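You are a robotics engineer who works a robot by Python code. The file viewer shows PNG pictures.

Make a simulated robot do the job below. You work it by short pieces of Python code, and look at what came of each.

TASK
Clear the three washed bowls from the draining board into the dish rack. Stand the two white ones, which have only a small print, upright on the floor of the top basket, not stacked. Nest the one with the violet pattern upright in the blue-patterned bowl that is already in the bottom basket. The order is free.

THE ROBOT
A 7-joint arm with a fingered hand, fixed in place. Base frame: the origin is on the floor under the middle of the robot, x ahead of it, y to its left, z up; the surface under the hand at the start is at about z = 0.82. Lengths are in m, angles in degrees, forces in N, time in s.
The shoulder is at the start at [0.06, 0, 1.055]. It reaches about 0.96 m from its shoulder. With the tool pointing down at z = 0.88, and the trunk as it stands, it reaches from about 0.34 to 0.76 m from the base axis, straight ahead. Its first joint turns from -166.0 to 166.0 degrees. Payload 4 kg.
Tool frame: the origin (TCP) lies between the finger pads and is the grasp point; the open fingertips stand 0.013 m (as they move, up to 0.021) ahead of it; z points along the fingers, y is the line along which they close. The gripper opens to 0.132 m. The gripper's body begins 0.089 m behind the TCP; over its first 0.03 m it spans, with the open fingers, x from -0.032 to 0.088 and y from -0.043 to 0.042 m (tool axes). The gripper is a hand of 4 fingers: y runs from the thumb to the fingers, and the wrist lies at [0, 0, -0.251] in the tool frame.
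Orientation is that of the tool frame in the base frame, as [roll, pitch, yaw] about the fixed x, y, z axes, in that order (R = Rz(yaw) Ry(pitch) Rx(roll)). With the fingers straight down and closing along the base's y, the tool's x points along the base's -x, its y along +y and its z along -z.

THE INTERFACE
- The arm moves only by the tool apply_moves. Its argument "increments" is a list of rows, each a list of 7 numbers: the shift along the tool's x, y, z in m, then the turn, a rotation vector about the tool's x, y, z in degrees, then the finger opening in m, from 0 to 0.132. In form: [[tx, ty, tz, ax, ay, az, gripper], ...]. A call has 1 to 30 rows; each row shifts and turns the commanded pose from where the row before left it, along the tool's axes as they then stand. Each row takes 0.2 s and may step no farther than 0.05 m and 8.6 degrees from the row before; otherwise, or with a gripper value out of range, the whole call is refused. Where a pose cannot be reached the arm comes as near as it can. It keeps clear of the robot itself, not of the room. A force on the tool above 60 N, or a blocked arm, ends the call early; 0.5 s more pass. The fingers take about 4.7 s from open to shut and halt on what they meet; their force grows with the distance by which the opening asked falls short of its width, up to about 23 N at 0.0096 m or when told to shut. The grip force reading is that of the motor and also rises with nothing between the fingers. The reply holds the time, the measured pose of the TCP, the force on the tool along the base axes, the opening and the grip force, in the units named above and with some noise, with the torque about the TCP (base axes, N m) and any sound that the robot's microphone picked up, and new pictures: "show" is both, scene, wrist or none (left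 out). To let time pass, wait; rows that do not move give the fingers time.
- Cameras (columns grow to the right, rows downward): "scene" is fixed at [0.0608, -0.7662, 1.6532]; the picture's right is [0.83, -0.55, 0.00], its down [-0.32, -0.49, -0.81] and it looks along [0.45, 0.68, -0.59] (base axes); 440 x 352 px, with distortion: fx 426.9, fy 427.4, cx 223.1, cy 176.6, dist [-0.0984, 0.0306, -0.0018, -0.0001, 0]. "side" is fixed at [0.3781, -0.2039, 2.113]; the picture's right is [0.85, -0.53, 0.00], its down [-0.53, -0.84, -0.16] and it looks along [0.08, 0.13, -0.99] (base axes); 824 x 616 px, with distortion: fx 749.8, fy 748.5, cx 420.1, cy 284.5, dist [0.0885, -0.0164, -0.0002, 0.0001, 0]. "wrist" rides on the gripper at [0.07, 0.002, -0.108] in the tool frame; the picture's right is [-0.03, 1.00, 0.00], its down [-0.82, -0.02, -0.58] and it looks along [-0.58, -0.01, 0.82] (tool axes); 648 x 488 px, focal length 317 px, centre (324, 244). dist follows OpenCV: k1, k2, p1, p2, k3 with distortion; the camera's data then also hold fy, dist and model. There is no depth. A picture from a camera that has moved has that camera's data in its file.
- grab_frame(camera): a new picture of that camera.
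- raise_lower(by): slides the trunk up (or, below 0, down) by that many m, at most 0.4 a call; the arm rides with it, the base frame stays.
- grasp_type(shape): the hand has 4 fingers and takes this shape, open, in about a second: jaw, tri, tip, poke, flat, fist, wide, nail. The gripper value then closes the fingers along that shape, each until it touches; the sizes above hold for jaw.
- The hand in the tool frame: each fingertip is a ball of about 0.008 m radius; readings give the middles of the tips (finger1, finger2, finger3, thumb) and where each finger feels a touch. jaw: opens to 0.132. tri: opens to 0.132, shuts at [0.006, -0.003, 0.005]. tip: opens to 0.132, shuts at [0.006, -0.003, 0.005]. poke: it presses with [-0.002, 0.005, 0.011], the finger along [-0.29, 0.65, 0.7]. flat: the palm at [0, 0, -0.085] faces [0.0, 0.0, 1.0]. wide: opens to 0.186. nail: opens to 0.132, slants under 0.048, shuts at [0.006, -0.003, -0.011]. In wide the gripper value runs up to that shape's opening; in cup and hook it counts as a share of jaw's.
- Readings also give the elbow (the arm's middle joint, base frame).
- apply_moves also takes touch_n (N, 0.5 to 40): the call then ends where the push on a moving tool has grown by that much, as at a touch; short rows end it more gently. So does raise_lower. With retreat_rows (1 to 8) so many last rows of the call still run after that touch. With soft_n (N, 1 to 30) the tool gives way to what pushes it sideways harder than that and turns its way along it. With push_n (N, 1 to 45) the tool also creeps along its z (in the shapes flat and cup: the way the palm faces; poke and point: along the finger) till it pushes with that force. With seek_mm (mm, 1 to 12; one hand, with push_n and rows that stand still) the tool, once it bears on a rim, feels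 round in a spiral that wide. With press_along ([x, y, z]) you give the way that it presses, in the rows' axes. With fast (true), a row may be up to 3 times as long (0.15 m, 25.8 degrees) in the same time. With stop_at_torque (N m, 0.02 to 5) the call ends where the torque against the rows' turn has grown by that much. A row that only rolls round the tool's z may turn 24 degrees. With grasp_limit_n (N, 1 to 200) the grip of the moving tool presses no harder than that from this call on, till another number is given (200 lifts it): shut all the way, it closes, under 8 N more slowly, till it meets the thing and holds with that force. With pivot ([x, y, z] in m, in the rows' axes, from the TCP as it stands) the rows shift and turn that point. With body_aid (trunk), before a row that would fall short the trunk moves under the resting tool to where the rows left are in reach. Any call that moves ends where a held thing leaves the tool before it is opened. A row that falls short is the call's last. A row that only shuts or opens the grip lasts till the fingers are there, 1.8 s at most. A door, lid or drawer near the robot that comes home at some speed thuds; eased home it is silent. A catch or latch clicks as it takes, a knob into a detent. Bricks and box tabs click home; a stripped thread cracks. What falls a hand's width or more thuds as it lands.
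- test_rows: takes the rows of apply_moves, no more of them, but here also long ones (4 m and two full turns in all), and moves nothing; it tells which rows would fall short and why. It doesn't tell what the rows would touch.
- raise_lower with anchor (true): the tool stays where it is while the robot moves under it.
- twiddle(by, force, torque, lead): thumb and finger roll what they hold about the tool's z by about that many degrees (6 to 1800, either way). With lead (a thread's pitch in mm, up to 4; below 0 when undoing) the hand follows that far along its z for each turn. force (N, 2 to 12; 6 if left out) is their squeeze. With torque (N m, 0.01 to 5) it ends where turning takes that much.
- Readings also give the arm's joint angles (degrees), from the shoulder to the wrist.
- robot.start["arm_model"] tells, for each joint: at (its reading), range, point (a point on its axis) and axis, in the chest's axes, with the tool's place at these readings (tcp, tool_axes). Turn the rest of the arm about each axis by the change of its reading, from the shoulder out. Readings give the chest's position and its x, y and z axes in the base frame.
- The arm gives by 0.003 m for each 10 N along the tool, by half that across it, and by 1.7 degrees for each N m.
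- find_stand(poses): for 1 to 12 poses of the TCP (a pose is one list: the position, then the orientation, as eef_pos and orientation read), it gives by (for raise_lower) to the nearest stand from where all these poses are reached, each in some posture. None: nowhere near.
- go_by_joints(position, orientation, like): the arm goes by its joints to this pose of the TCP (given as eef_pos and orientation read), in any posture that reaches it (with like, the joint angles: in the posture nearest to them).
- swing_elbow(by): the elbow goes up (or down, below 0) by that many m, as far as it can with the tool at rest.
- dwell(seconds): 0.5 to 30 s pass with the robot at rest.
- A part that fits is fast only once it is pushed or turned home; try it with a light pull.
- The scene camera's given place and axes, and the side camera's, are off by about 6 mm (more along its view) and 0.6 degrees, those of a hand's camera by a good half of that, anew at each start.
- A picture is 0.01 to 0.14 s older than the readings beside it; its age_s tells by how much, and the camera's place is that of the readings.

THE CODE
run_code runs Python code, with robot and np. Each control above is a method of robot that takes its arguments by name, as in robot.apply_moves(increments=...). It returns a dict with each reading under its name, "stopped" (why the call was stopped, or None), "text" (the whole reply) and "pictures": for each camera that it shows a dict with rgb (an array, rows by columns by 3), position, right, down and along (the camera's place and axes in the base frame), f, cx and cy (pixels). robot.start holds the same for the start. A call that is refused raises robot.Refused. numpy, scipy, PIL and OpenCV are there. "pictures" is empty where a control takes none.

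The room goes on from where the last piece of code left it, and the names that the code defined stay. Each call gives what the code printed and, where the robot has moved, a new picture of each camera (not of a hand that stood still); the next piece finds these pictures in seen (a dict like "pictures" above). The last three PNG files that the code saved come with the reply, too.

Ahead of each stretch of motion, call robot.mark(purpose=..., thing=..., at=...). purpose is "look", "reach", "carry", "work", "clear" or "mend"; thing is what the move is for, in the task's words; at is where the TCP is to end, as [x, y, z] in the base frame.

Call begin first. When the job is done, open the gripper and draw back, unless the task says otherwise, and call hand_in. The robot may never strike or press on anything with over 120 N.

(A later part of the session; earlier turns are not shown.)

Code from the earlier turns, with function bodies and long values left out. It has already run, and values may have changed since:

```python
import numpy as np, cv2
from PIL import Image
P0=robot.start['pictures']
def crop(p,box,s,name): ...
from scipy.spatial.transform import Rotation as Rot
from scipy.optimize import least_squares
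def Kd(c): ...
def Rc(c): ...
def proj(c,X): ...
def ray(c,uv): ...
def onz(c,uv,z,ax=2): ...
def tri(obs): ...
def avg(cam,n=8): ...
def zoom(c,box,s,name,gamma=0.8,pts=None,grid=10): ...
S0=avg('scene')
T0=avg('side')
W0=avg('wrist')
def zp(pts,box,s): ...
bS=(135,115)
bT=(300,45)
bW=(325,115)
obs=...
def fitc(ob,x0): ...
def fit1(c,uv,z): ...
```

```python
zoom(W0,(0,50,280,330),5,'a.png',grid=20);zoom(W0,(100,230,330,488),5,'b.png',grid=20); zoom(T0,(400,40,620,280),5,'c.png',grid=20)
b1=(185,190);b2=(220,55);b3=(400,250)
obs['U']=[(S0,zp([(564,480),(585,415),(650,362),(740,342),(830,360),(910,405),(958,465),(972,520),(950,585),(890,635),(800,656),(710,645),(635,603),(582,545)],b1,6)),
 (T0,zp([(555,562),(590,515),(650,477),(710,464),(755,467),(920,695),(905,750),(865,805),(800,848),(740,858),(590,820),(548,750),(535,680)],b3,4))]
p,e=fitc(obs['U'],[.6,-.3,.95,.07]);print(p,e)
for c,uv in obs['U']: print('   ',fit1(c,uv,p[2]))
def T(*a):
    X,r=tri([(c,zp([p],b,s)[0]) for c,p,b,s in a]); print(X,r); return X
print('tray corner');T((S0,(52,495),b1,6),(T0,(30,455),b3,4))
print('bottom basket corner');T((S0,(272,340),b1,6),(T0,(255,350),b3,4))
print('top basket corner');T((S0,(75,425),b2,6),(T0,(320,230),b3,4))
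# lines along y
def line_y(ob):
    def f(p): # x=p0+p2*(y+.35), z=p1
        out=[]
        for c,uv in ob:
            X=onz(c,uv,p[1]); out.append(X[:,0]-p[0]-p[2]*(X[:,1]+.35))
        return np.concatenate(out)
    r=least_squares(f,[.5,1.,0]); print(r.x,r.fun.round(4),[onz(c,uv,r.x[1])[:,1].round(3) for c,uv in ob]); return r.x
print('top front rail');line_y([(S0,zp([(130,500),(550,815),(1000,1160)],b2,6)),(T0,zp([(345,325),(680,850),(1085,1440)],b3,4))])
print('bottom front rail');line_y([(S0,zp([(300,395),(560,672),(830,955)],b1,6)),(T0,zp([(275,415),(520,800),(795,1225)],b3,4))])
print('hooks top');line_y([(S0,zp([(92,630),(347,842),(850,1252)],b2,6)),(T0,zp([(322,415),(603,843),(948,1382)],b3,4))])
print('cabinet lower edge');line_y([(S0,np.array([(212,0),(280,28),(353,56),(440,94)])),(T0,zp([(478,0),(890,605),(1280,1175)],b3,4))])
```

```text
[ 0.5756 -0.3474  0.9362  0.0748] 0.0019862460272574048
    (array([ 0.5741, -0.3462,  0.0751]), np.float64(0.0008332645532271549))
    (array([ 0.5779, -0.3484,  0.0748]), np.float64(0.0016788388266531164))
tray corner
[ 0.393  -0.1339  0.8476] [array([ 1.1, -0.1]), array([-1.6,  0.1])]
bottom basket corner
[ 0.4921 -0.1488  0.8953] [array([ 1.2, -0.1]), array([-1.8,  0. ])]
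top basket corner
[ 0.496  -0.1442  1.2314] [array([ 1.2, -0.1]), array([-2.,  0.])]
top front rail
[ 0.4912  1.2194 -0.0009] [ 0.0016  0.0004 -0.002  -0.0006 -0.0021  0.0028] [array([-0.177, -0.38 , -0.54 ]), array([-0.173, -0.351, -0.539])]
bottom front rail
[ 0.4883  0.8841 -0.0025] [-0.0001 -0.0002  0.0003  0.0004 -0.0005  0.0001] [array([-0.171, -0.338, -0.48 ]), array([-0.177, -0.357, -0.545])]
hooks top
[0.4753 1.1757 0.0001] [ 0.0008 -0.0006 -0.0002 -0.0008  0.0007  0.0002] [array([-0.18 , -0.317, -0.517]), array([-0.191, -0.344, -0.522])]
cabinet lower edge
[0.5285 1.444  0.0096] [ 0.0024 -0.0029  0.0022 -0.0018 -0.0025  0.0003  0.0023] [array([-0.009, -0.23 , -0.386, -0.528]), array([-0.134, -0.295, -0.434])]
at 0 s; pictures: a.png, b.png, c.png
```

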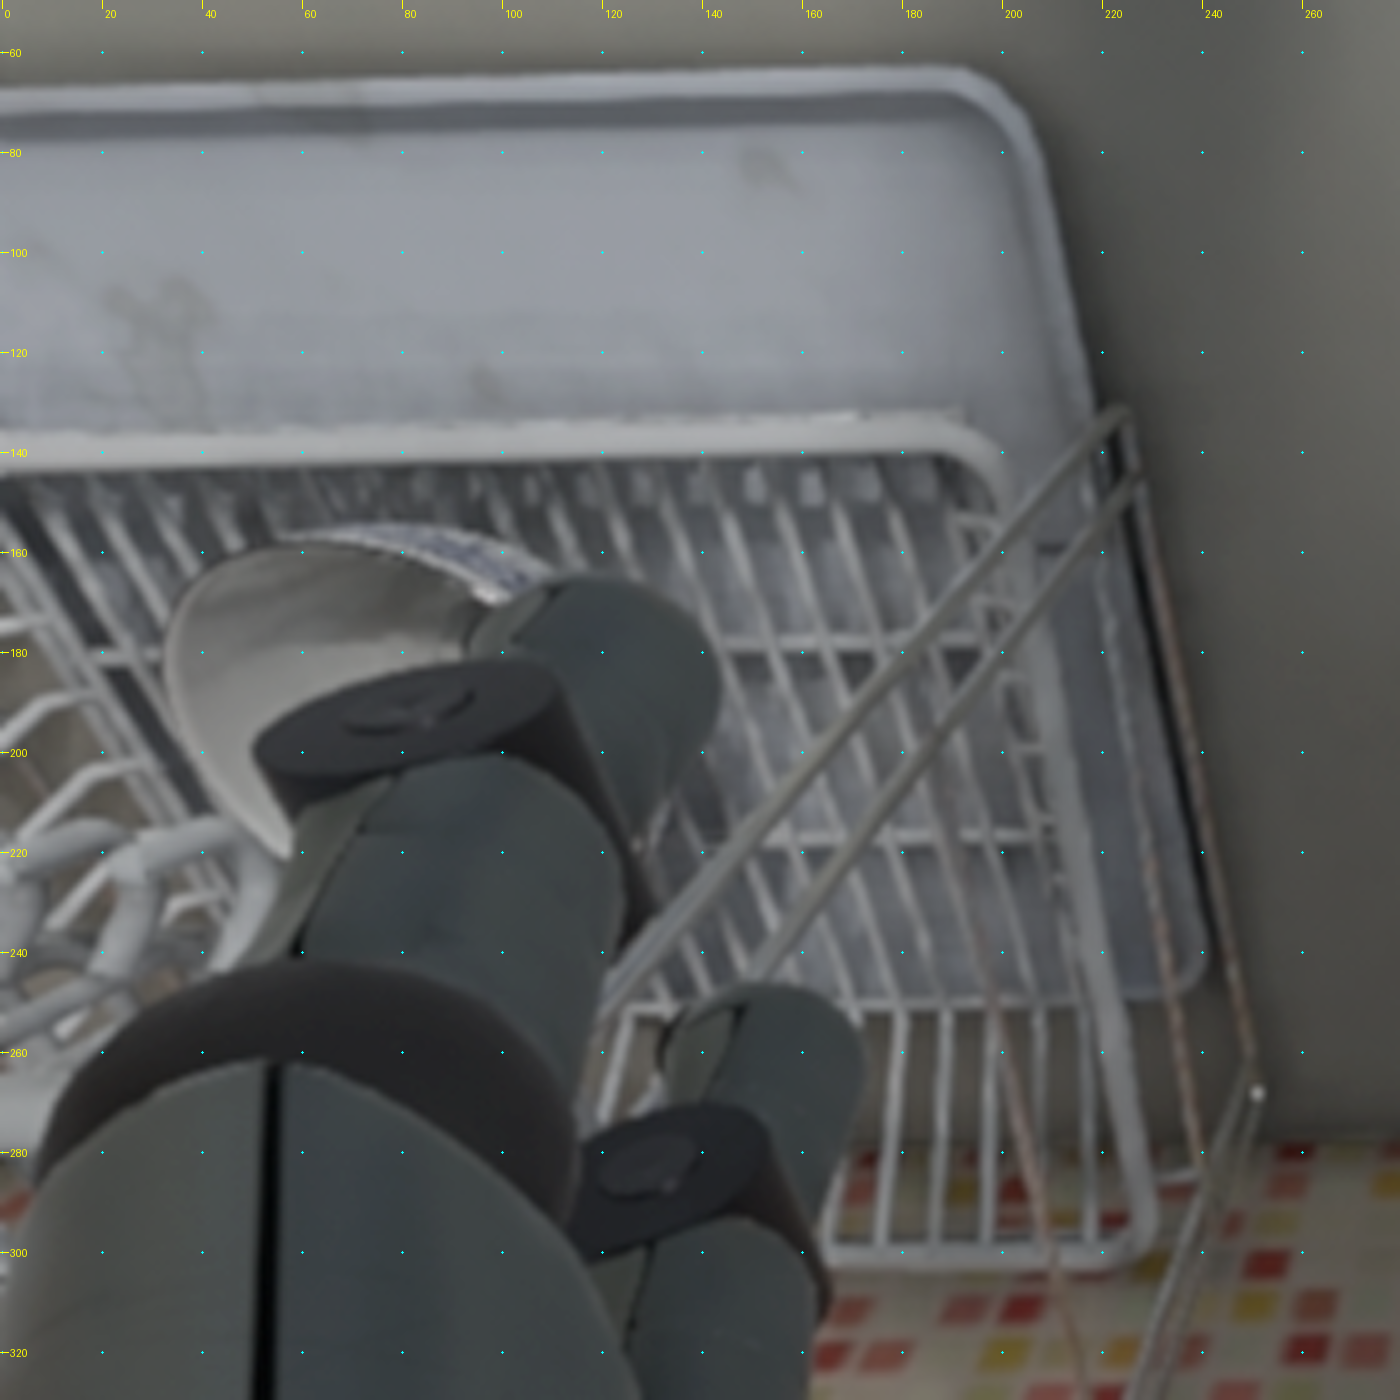

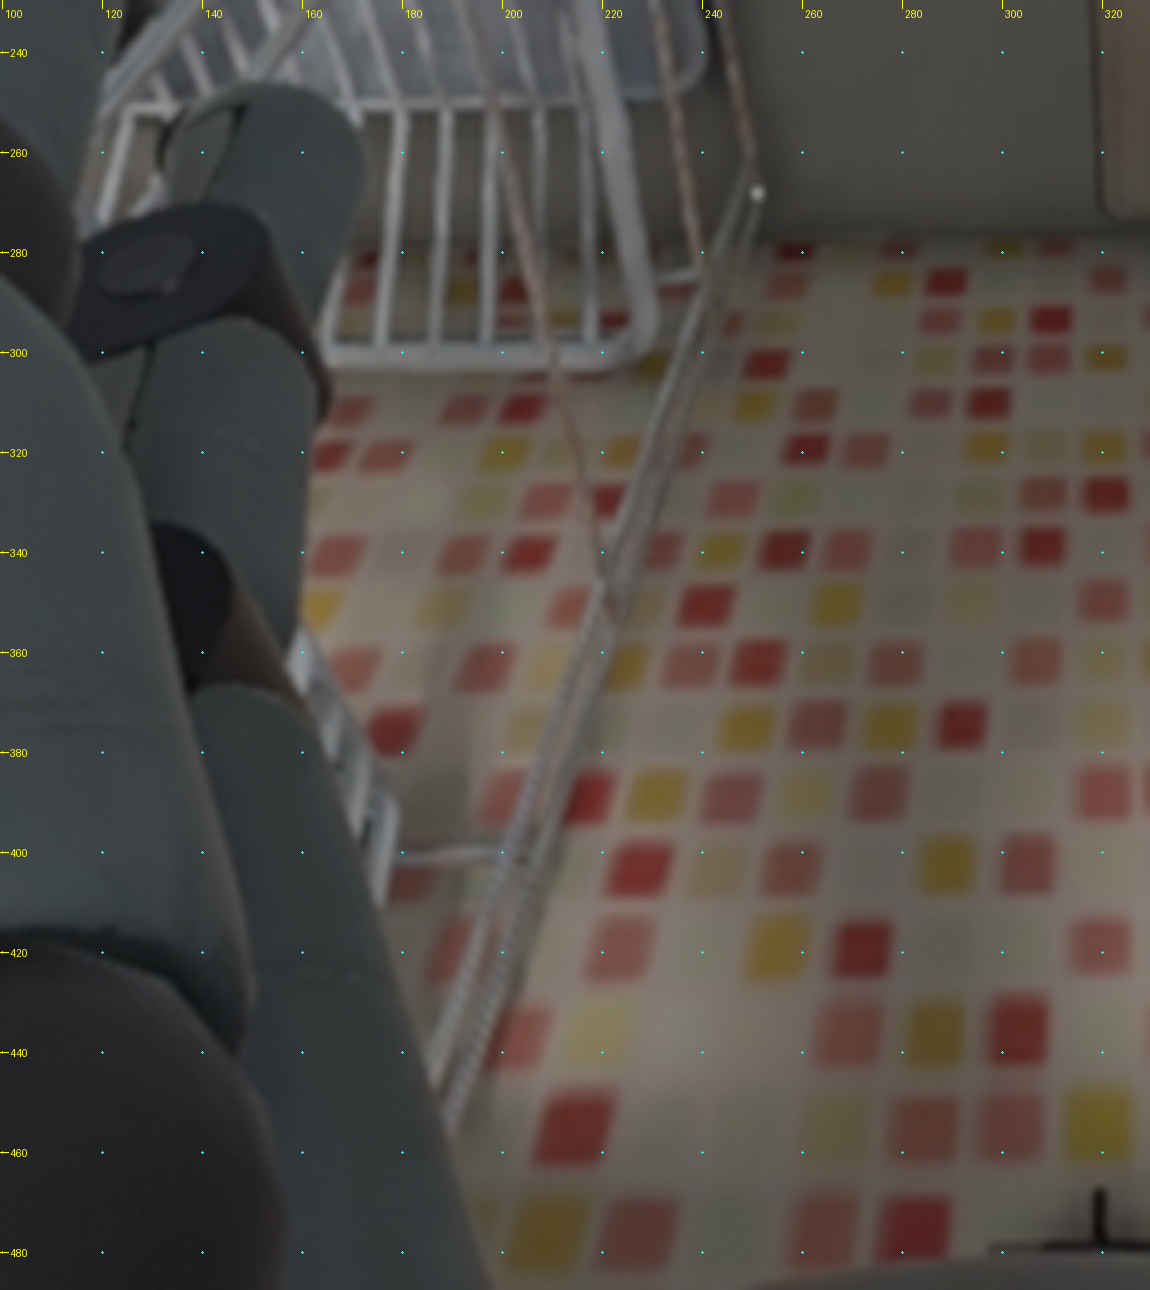

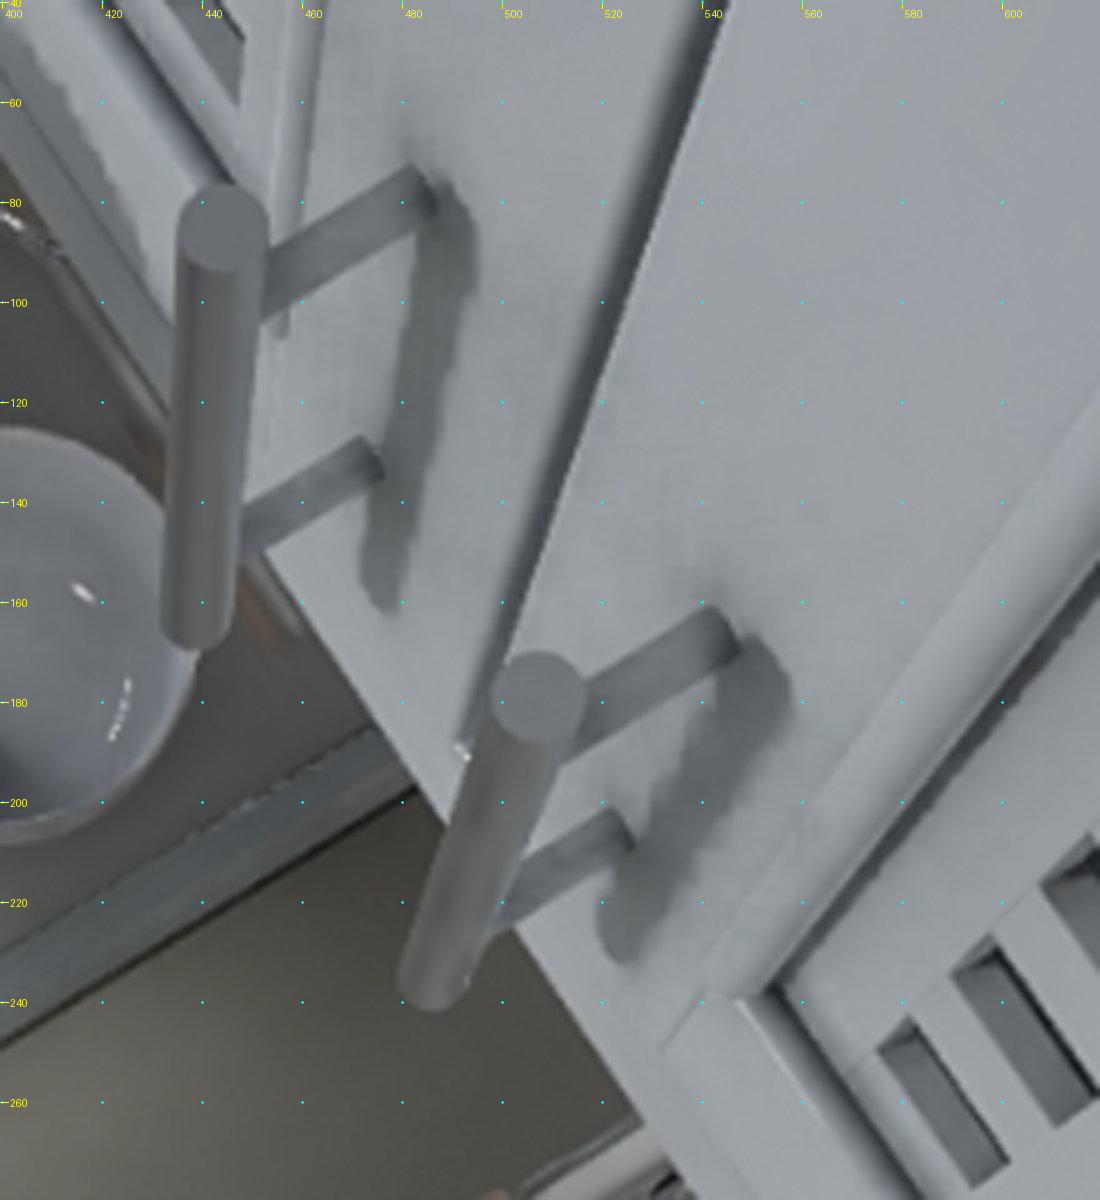

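```python
zoom(S0,(80,0,200,100),10,'a.png');zoom(T0,(260,100,400,310),6,'b.png'); zoom(S0,(100,160,240,255),9,'c.png')
```

```text
at 0 s; pictures: a.png, b.png, c.png
```

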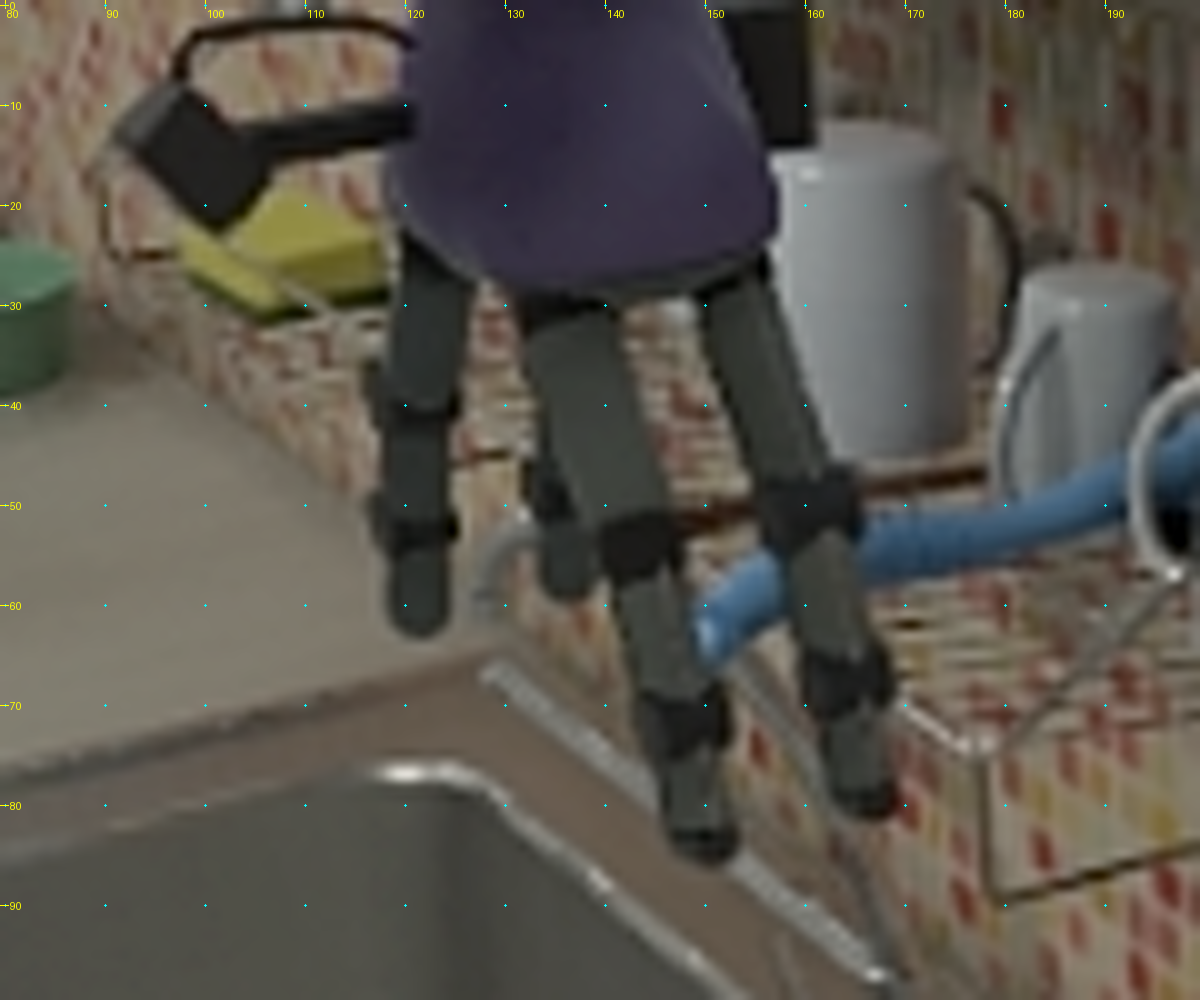

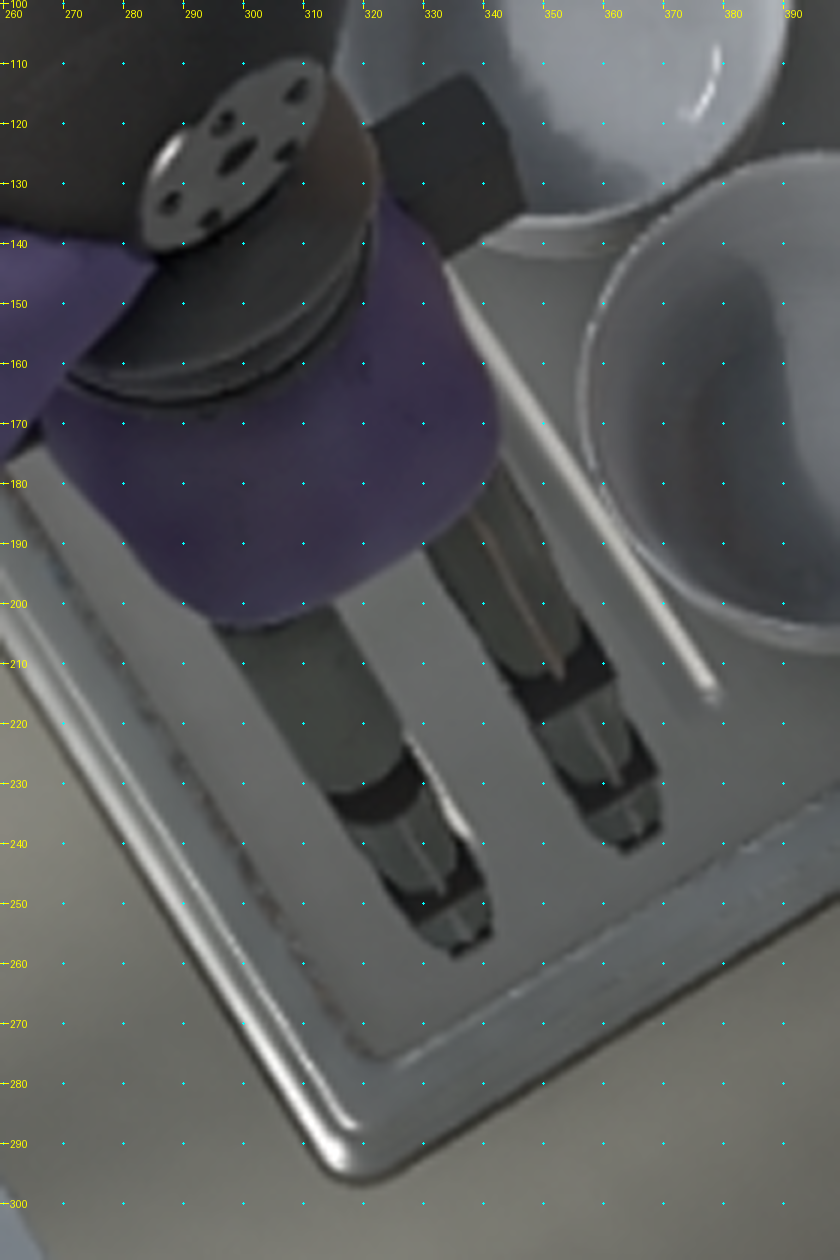

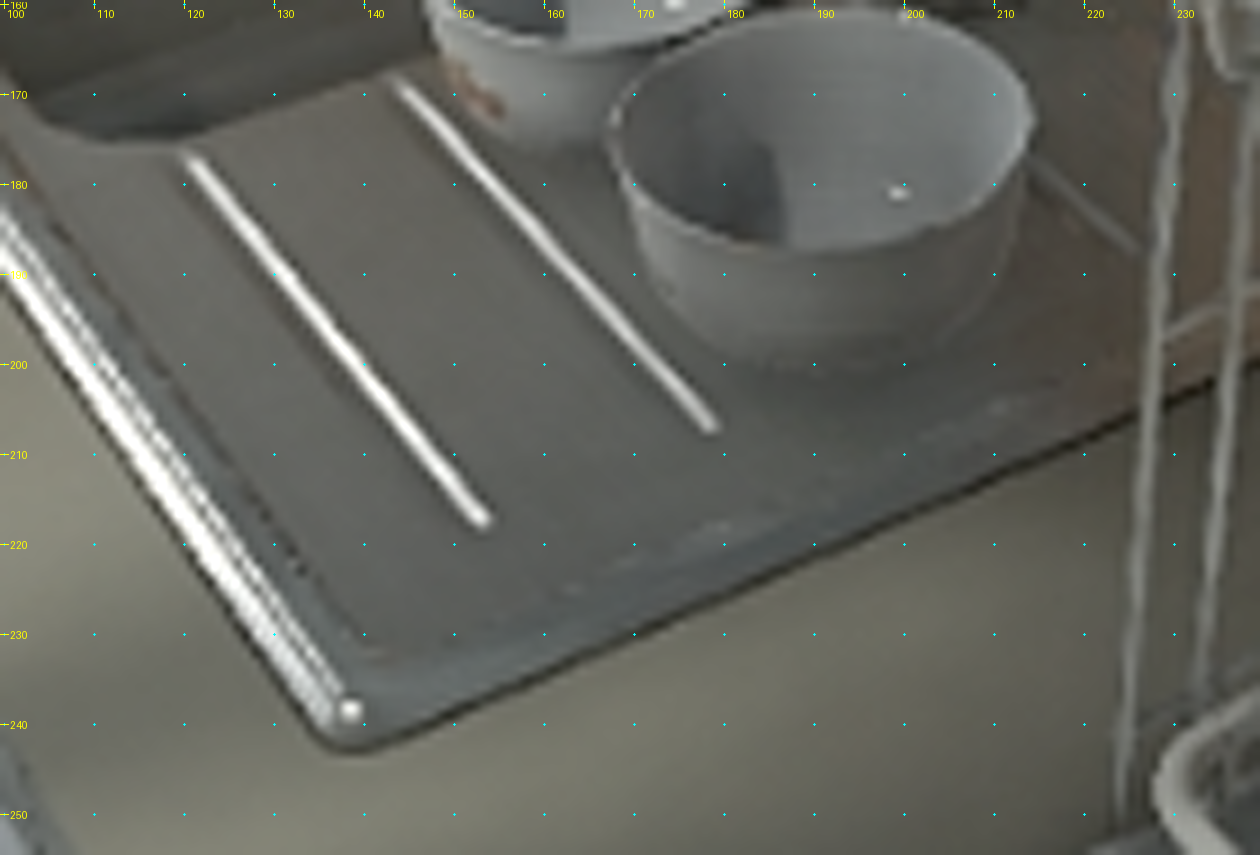

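```python
zoom(W0,(300,0,560,160),5,'a.png',grid=20); zoom(S0,(140,0,260,130),9,'b.png'); zoom(W0,(440,200,648,420),5,'c.png',grid=20)
```

```text
at 0 s; pictures: a.png, b.png, c.png
```

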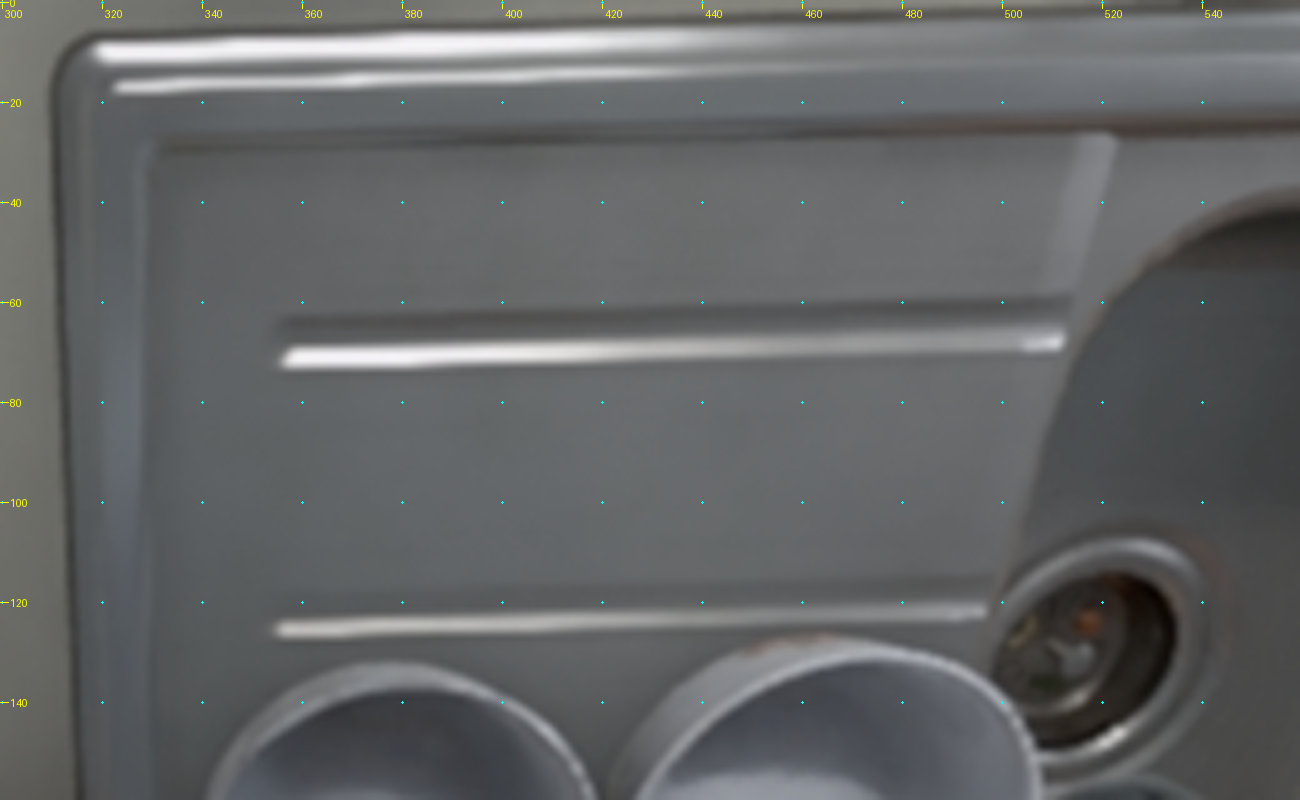

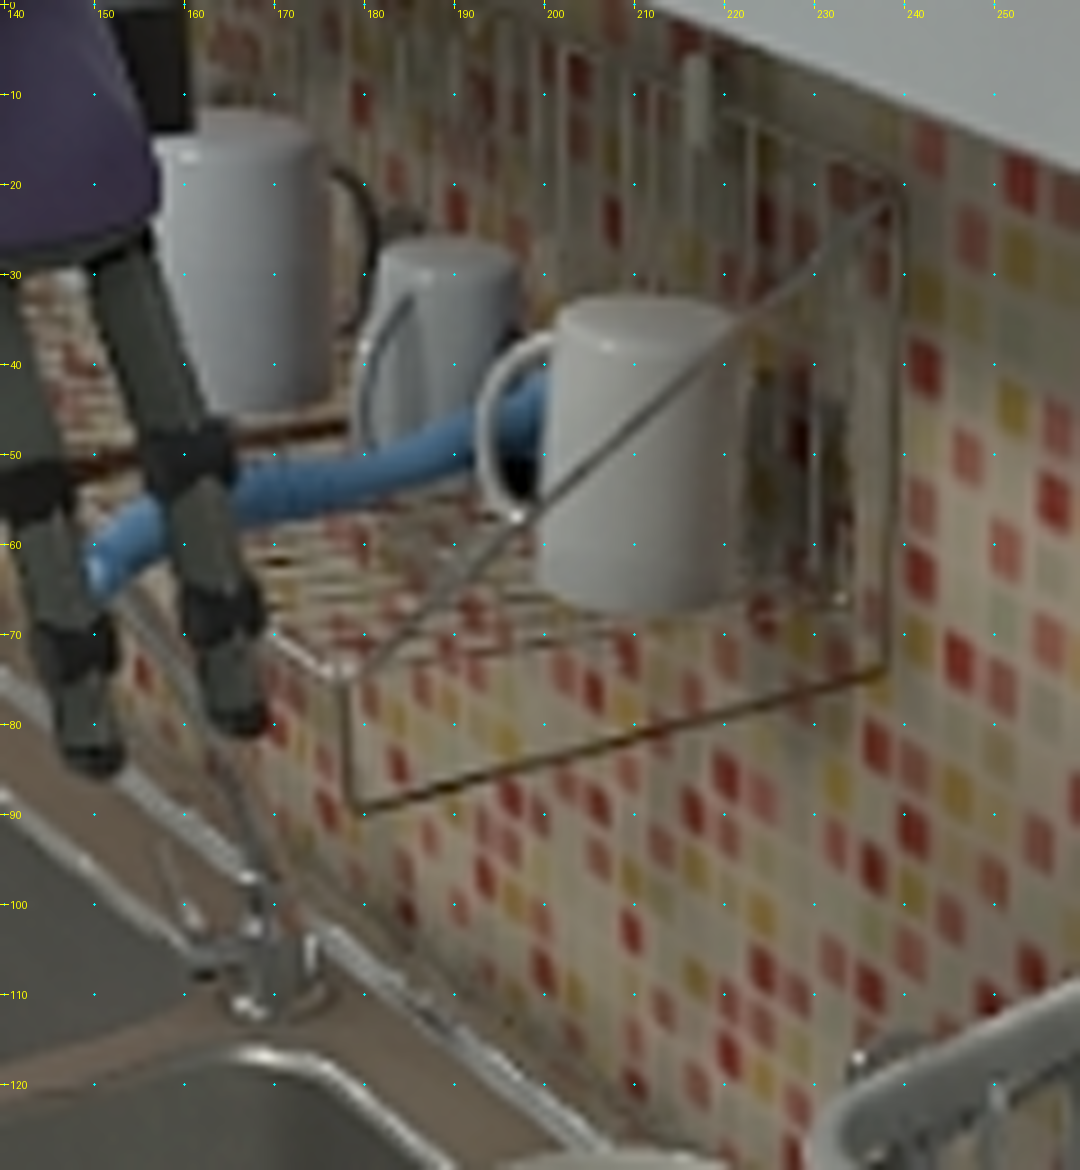

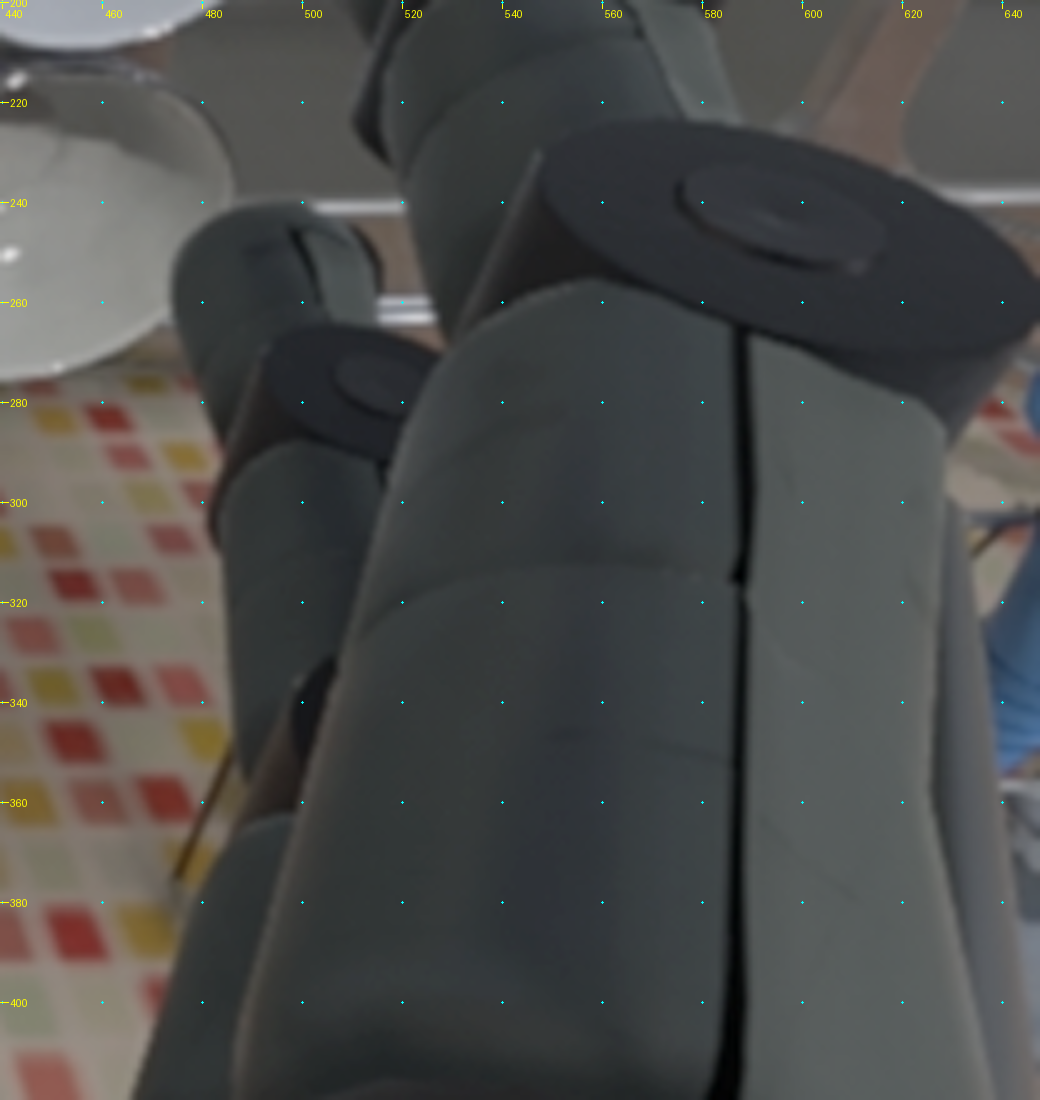

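```python
def Rof(r): return Rot.from_euler('xyz',r['orientation'],degrees=True).as_matrix()
def tipsW(r): return np.array(r['eef_pos'])+np.array(r['fingertips'])@Rof(r).T
tw=tipsW(robot.start); print(tw)
for c in (S0,T0,W0): print(proj(c,tw))
S0['name']='scene';T0['name']='side';W0['name']='wrist'
def corr(c,p):
    R=Rc(c); d=dict(c); d['position']=c['position']+p[:3]@R
    R2=Rot.from_rotvec(p[3:6]).as_matrix()@R
    d['right'],d['down'],d['along']=R2; return d
Z=lambda p,b,s: zp([p],b,s)[0]
known=[(S0,Z((420,606),(80,0),10),tw[0],.6),(S0,Z((567,572),(80,0),10),tw[1],.6),(S0,Z((860,785),(80,0),10),tw[2],.6),(S0,Z((702,830),(80,0),10),tw[3],.6),
 (T0,Z((620,812),(260,100),6),tw[2],1.5),(T0,Z((452,915),(260,100),6),tw[3],1.5),
 (W0,np.array([523.5,179.5]),tw[0],2.5),(W0,Z((275,292),(440,200),5),tw[1],2.5),(W0,Z((765,1075),(0,50),5),tw[2],2.5),(W0,Z((597,688),(0,50),5),tw[3],2.5)]
pts={'sinkcorner':[(S0,Z((335,750),(100,160),9)),(T0,Z((348,1182),(260,100),6)),(W0,Z((68,50),(300,0),5))],
 'r1a':[(S0,Z((487,524),(100,160),9)),(W0,Z((284,358),(300,0),5))],
 'r1b':[(S0,Z((187,155),(100,160),9)),(W0,Z((1063,341),(300,0),5))],
 'r2a':[(S0,Z((714,430),(100,160),9)),(W0,Z((277,630),(300,0),5)),(T0,Z((714,698),(260,100),6))],
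 'r2b':[(S0,Z((398,85),(100,160),9)),(W0,Z((985,610),(300,0),5))],
 'tray':[(S0,Z((52,500),b1,6)),(T0,Z((29,452),b3,4)),(W0,Z((1012,90),(0,50),5))],
 'stain':[(S0,Z((214,627),b1,6)),(T0,Z((183,602),b3,4)),(W0,Z((762,168),(0,50),5))],
 'bbc':[(S0,Z((272,345),b1,6)),(T0,Z((255,350),b3,4)),(W0,Z((975,450),(0,50),5))],
 'tbc':[(S0,Z((75,430),b2,6)),(T0,Z((320,230),b3,4))],
 'hook1':[(S0,Z((92,630),b2,6)),(T0,Z((322,415),b3,4))],
 'hook7':[(S0,Z((347,842),b2,6)),(T0,Z((562,783),b3,4))],
 'hook16':[(S0,Z((850,1252),b2,6)),(T0,Z((948,1382),b3,4))],
 'drain':[(T0,Z((85,117),bT,7)),(W0,Z((1073,660),(300,0),5))],
}
obs['U']=obs['U'][:2]+[(W0,zp([(165,660),(185,590),(240,550),(320,540),(410,562),(470,595),(185,740),(230,810),(280,858)],(0,50),5))]
names=['scene','side','wrist']
def BA(known,pts,obs,x0c=None):
    pk=list(pts);ok=list(obs)
    x0=np.r_[np.zeros(18),np.concatenate([tri(pts[k])[0] for k in pk]),np.concatenate([fitc(obs[k],[.6,0,.92,.07])[0] for k in ok])]
    def f(x):
        cc={n:x[6*i:6*i+6] for i,n in enumerate(names)}; cache={}
        def C(c):
            if id(c) not in cache: cache[id(c)]=corr(c,cc[c['name']])
            return cache[id(c)]
        out=[]
        for n in names:
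            s=.55 if n=='wrist' else 1
            out.append(cc[n]/(s*np.array([.004,.004,.007,.007,.007,.007])))
        for c,uv,X,s in known: out.append((proj(C(c),X)[0]-uv)/s)
        for i,k in enumerate(pk):
            for c,uv in pts[k]: out.append((proj(C(c),x[18+3*i:21+3*i])[0]-uv)/.8)
        o=18+3*len(pk)
        for i,k in enumerate(ok):
            p=x[o+4*i:o+4*i+4]
            for c,uv in obs[k]: out.append((np.linalg.norm(onz(C(c),uv,p[2])[:,:2]-p[:2],axis=1)-p[3])/.002)
        return np.concatenate(out)
    r=least_squares(f,x0,loss='soft_l1');x=r.x
    cc={n:x[6*i:6*i+6] for i,n in enumerate(names)}
    print(cc,np.std(r.fun))
    for i,k in enumerate(pk): print(k,x[18+3*i:21+3*i],[ (proj(corr(c,cc[c['name']]),x[18+3*i:21+3*i])[0]-uv).round(1) for c,uv in pts[k]])
    o=18+3*len(pk); circ={}
    for i,k in enumerate(ok): circ[k]=x[o+4*i:o+4*i+4];print(k,circ[k])
    print([(proj(corr(c,cc[c['name']]),X)[0]-uv).round(1) for c,uv,X,s in known])
    return cc,circ
CC,circ=BA(known,pts,obs)
```

```text
[[ 0.3886  0.1401  1.2964]
 [ 0.4257  0.1401  1.2971]
 [ 0.4247 -0.0075  1.2966]
 [ 0.3887 -0.007   1.2971]]
[[124.5432  62.6468]
 [139.3567  59.0089]
 [168.1407  80.2579]
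 [152.3565  83.9213]]
[[265.7938 139.105 ]
 [293.9845 122.287 ]
 [361.5921 230.5233]
 [333.62   246.8771]]
[[514.4335 174.6256]
 [488.5807 253.5821]
 [160.3756 257.9293]
 [130.9869 184.8821]]
{'scene': array([ 0.0006, -0.0024,  0.0043,  0.0074, -0.0032, -0.0064]), 'side': array([ 0.0002, -0.0034,  0.0005, -0.0012,  0.0019, -0.0045]), 'wrist': array([ 0.0001, -0.002 ,  0.0058, -0.0011, -0.0029,  0.0001])} 0.5043437213547717
sinkcorner [0.3264 0.0542 0.8219] [array([0.7, 0.1]), array([-0.4, -0.3]), array([-0.2, -0.1])]
r1a [0.4084 0.1209 0.8235] [array([-0.1,  0. ]), array([-0. ,  0.1])]
r1b [0.4106 0.3765 0.8146] [array([-0.1,  0. ]), array([-0.,  0.])]
r2a [0.493  0.1202 0.8235] [array([0.2, 0.1]), array([-0.6, -0.3]), array([-0.1, -0.9])]
r2b [0.4961 0.3768 0.8121] [array([-0.2,  0.1]), array([-0. ,  0.1])]
tray [ 0.3966 -0.1264  0.8279] [array([0.1, 0.1]), array([-0. , -0.4]), array([-0.2, -0.1])]
stain [ 0.4178 -0.2154  0.8236] [array([-0.3,  0. ]), array([0.1, 0.1]), array([0. , 0.1])]
bbc [ 0.4951 -0.1453  0.8808] [array([ 0.2, -0.1]), array([-0.4,  0.9]), array([0.4, 0.4])]
tbc [ 0.5004 -0.1403  1.2206] [array([-0.1,  0. ]), array([ 0.1, -0. ])]
hook1 [ 0.4755 -0.1863  1.1741] [array([-0.3,  0. ]), array([ 0.2, -0. ])]
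hook7 [ 0.476  -0.3191  1.1717] [array([-0.2,  0. ]), array([0.1, 0. ])]
hook16 [ 0.475  -0.5184  1.1729] [array([-0.1,  0. ]), array([0.1, 0. ])]
drain [0.567  0.5198 0.6324] [array([0.4, 0.2]), array([ 0.4, -0.1])]
A [0.5597 0.1569 0.9003 0.0702]
B [0.5539 0.3001 0.8994 0.0711]
V [0.708  0.3019 0.9001 0.0739]
U [ 0.5803 -0.3448  0.9229  0.0753]
[array([0. , 0.3]), array([ 0.2, -0. ]), array([-0., -0.]), array([-0.1, -0.7]), array([-0.2, -0.1]), array([-0.2, -0.8]), array([-1. , -2.4]), array([-0.2,  1.1]), array([-0.3, -1.1]), array([1.1, 0.5])]
at 0 s; pictures: none, as the robot has not moved
```

```python
S=corr(S0,CC['scene']);Tt=corr(T0,CC['side']);W=corr(W0,CC['wrist'])
print('top front rail');line_y([(S,zp([(130,500),(550,815),(1000,1160)],b2,6)),(Tt,zp([(345,325),(680,850),(1085,1440)],b3,4))])
print('bottom front rail');line_y([(S,zp([(300,395),(560,672),(830,955)],b1,6)),(Tt,zp([(275,415),(520,800),(795,1225)],b3,4)),(W,zp([(20,452),(880,435)],(0,50),5))])
print('cabinet lower edge');line_y([(S,np.array([(212,0),(280,28),(353,56),(440,94)])),(Tt,zp([(478,0),(890,605),(1280,1175)],b3,4))])
print('bottom cross1');line_y([(S,zp([(470,372),(545,448),(880,775),(1050,935)],b1,6)),(W,zp([(100,657),(800,642),(960,638)],(0,50),5))])
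print('bottom cross2');line_y([(S,zp([(615,290),(660,328),(1050,680),(1180,795)],b1,6)),(W,zp([(790,840),(1020,834)],(0,50),5))])
print('wall',onz(W,[(280,277.5),(320,277)],.822))
print('hook bottoms',onz(S,zp([(105,682),(352,893),(858,1305)],b2,6),.478,0))
print('corner far',onz(S,zp([(735,110),(1100,1200),(1320,1060)],b2,6),1.218))
print('left rail',onz(S,zp([(735,110),(400,262),(150,385)],b2,6),-.135,1))
print('floor left edge',onz(S,zp([(260,565),(670,415)],b2,6),-.155,1))
print('wall shelf', onz(S,zp([(885,672),(895,195)],(140,0),9),.84,0))
print(tri([(S,Z((885,672),(140,0),9)),(W,Z((177,878),(440,200),5))]))
zoom(T0,(480,270,660,450),7,'a.png');zoom(T0,(570,440,770,616),7,'b.png');zoom(S0,(330,170,440,300),10,'c.png')
```

```text
top front rail
[0.4915 1.2167 0.0023] [ 0.0014  0.0004 -0.0018 -0.0004 -0.0021  0.0026] [array([-0.183, -0.383, -0.542]), array([-0.168, -0.347, -0.535])]
bottom front rail
[0.4881 0.88   0.0026] [-0.0003 -0.0003  0.0005  0.0003 -0.0005  0.0002 -0.0003  0.0004] [array([-0.175, -0.341, -0.483]), array([-0.171, -0.352, -0.541]), array([-0.459, -0.176])]
cabinet lower edge
[0.5301 1.4397 0.008 ] [ 0.0019 -0.0029  0.0024 -0.0014 -0.0016  0.0002  0.0014] [array([-0.019, -0.235, -0.388, -0.529]), array([-0.13 , -0.292, -0.431])]
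bottom cross1
[ 0.5716  0.8514 -0.0004] [ 0.0003 -0.0006 -0.0006  0.0009 -0.0004  0.0003  0.0002] [array([-0.183, -0.234, -0.429, -0.511]), array([-0.504, -0.241, -0.181])]
bottom cross2
[0.655  0.8522 0.0024] [-0.0004  0.0006 -0.0004  0.0001  0.0003 -0.0003] [array([-0.18 , -0.209, -0.436, -0.5  ]), array([-0.272, -0.179])]
wall [[ 0.847  -0.0487  0.822 ]
 [ 0.8479  0.0484  0.822 ]]
hook bottoms [[ 0.478  -0.1918  1.1551]
 [ 0.478  -0.3217  1.1528]
 [ 0.478  -0.523   1.1555]]
corner far [[ 0.901  -0.0665  1.218 ]
 [ 0.4971 -0.5643  1.218 ]
 [ 0.5823 -0.5665  1.218 ]]
left rail [[ 0.8186 -0.135   1.2608]
 [ 0.6479 -0.135   1.2411]
 [ 0.536  -0.135   1.2246]]
floor left edge [[ 0.5735 -0.155   1.148 ]
 [ 0.785  -0.155   1.1444]]
wall shelf [[0.84   0.3125 1.0951]
 [0.84   0.3112 1.2687]]
(array([0.8415, 0.3153, 1.0925]), [array([-0.1,  0.4]), array([0.2, 0.8])])
at 0 s; pictures: a.png, b.png, c.png
```

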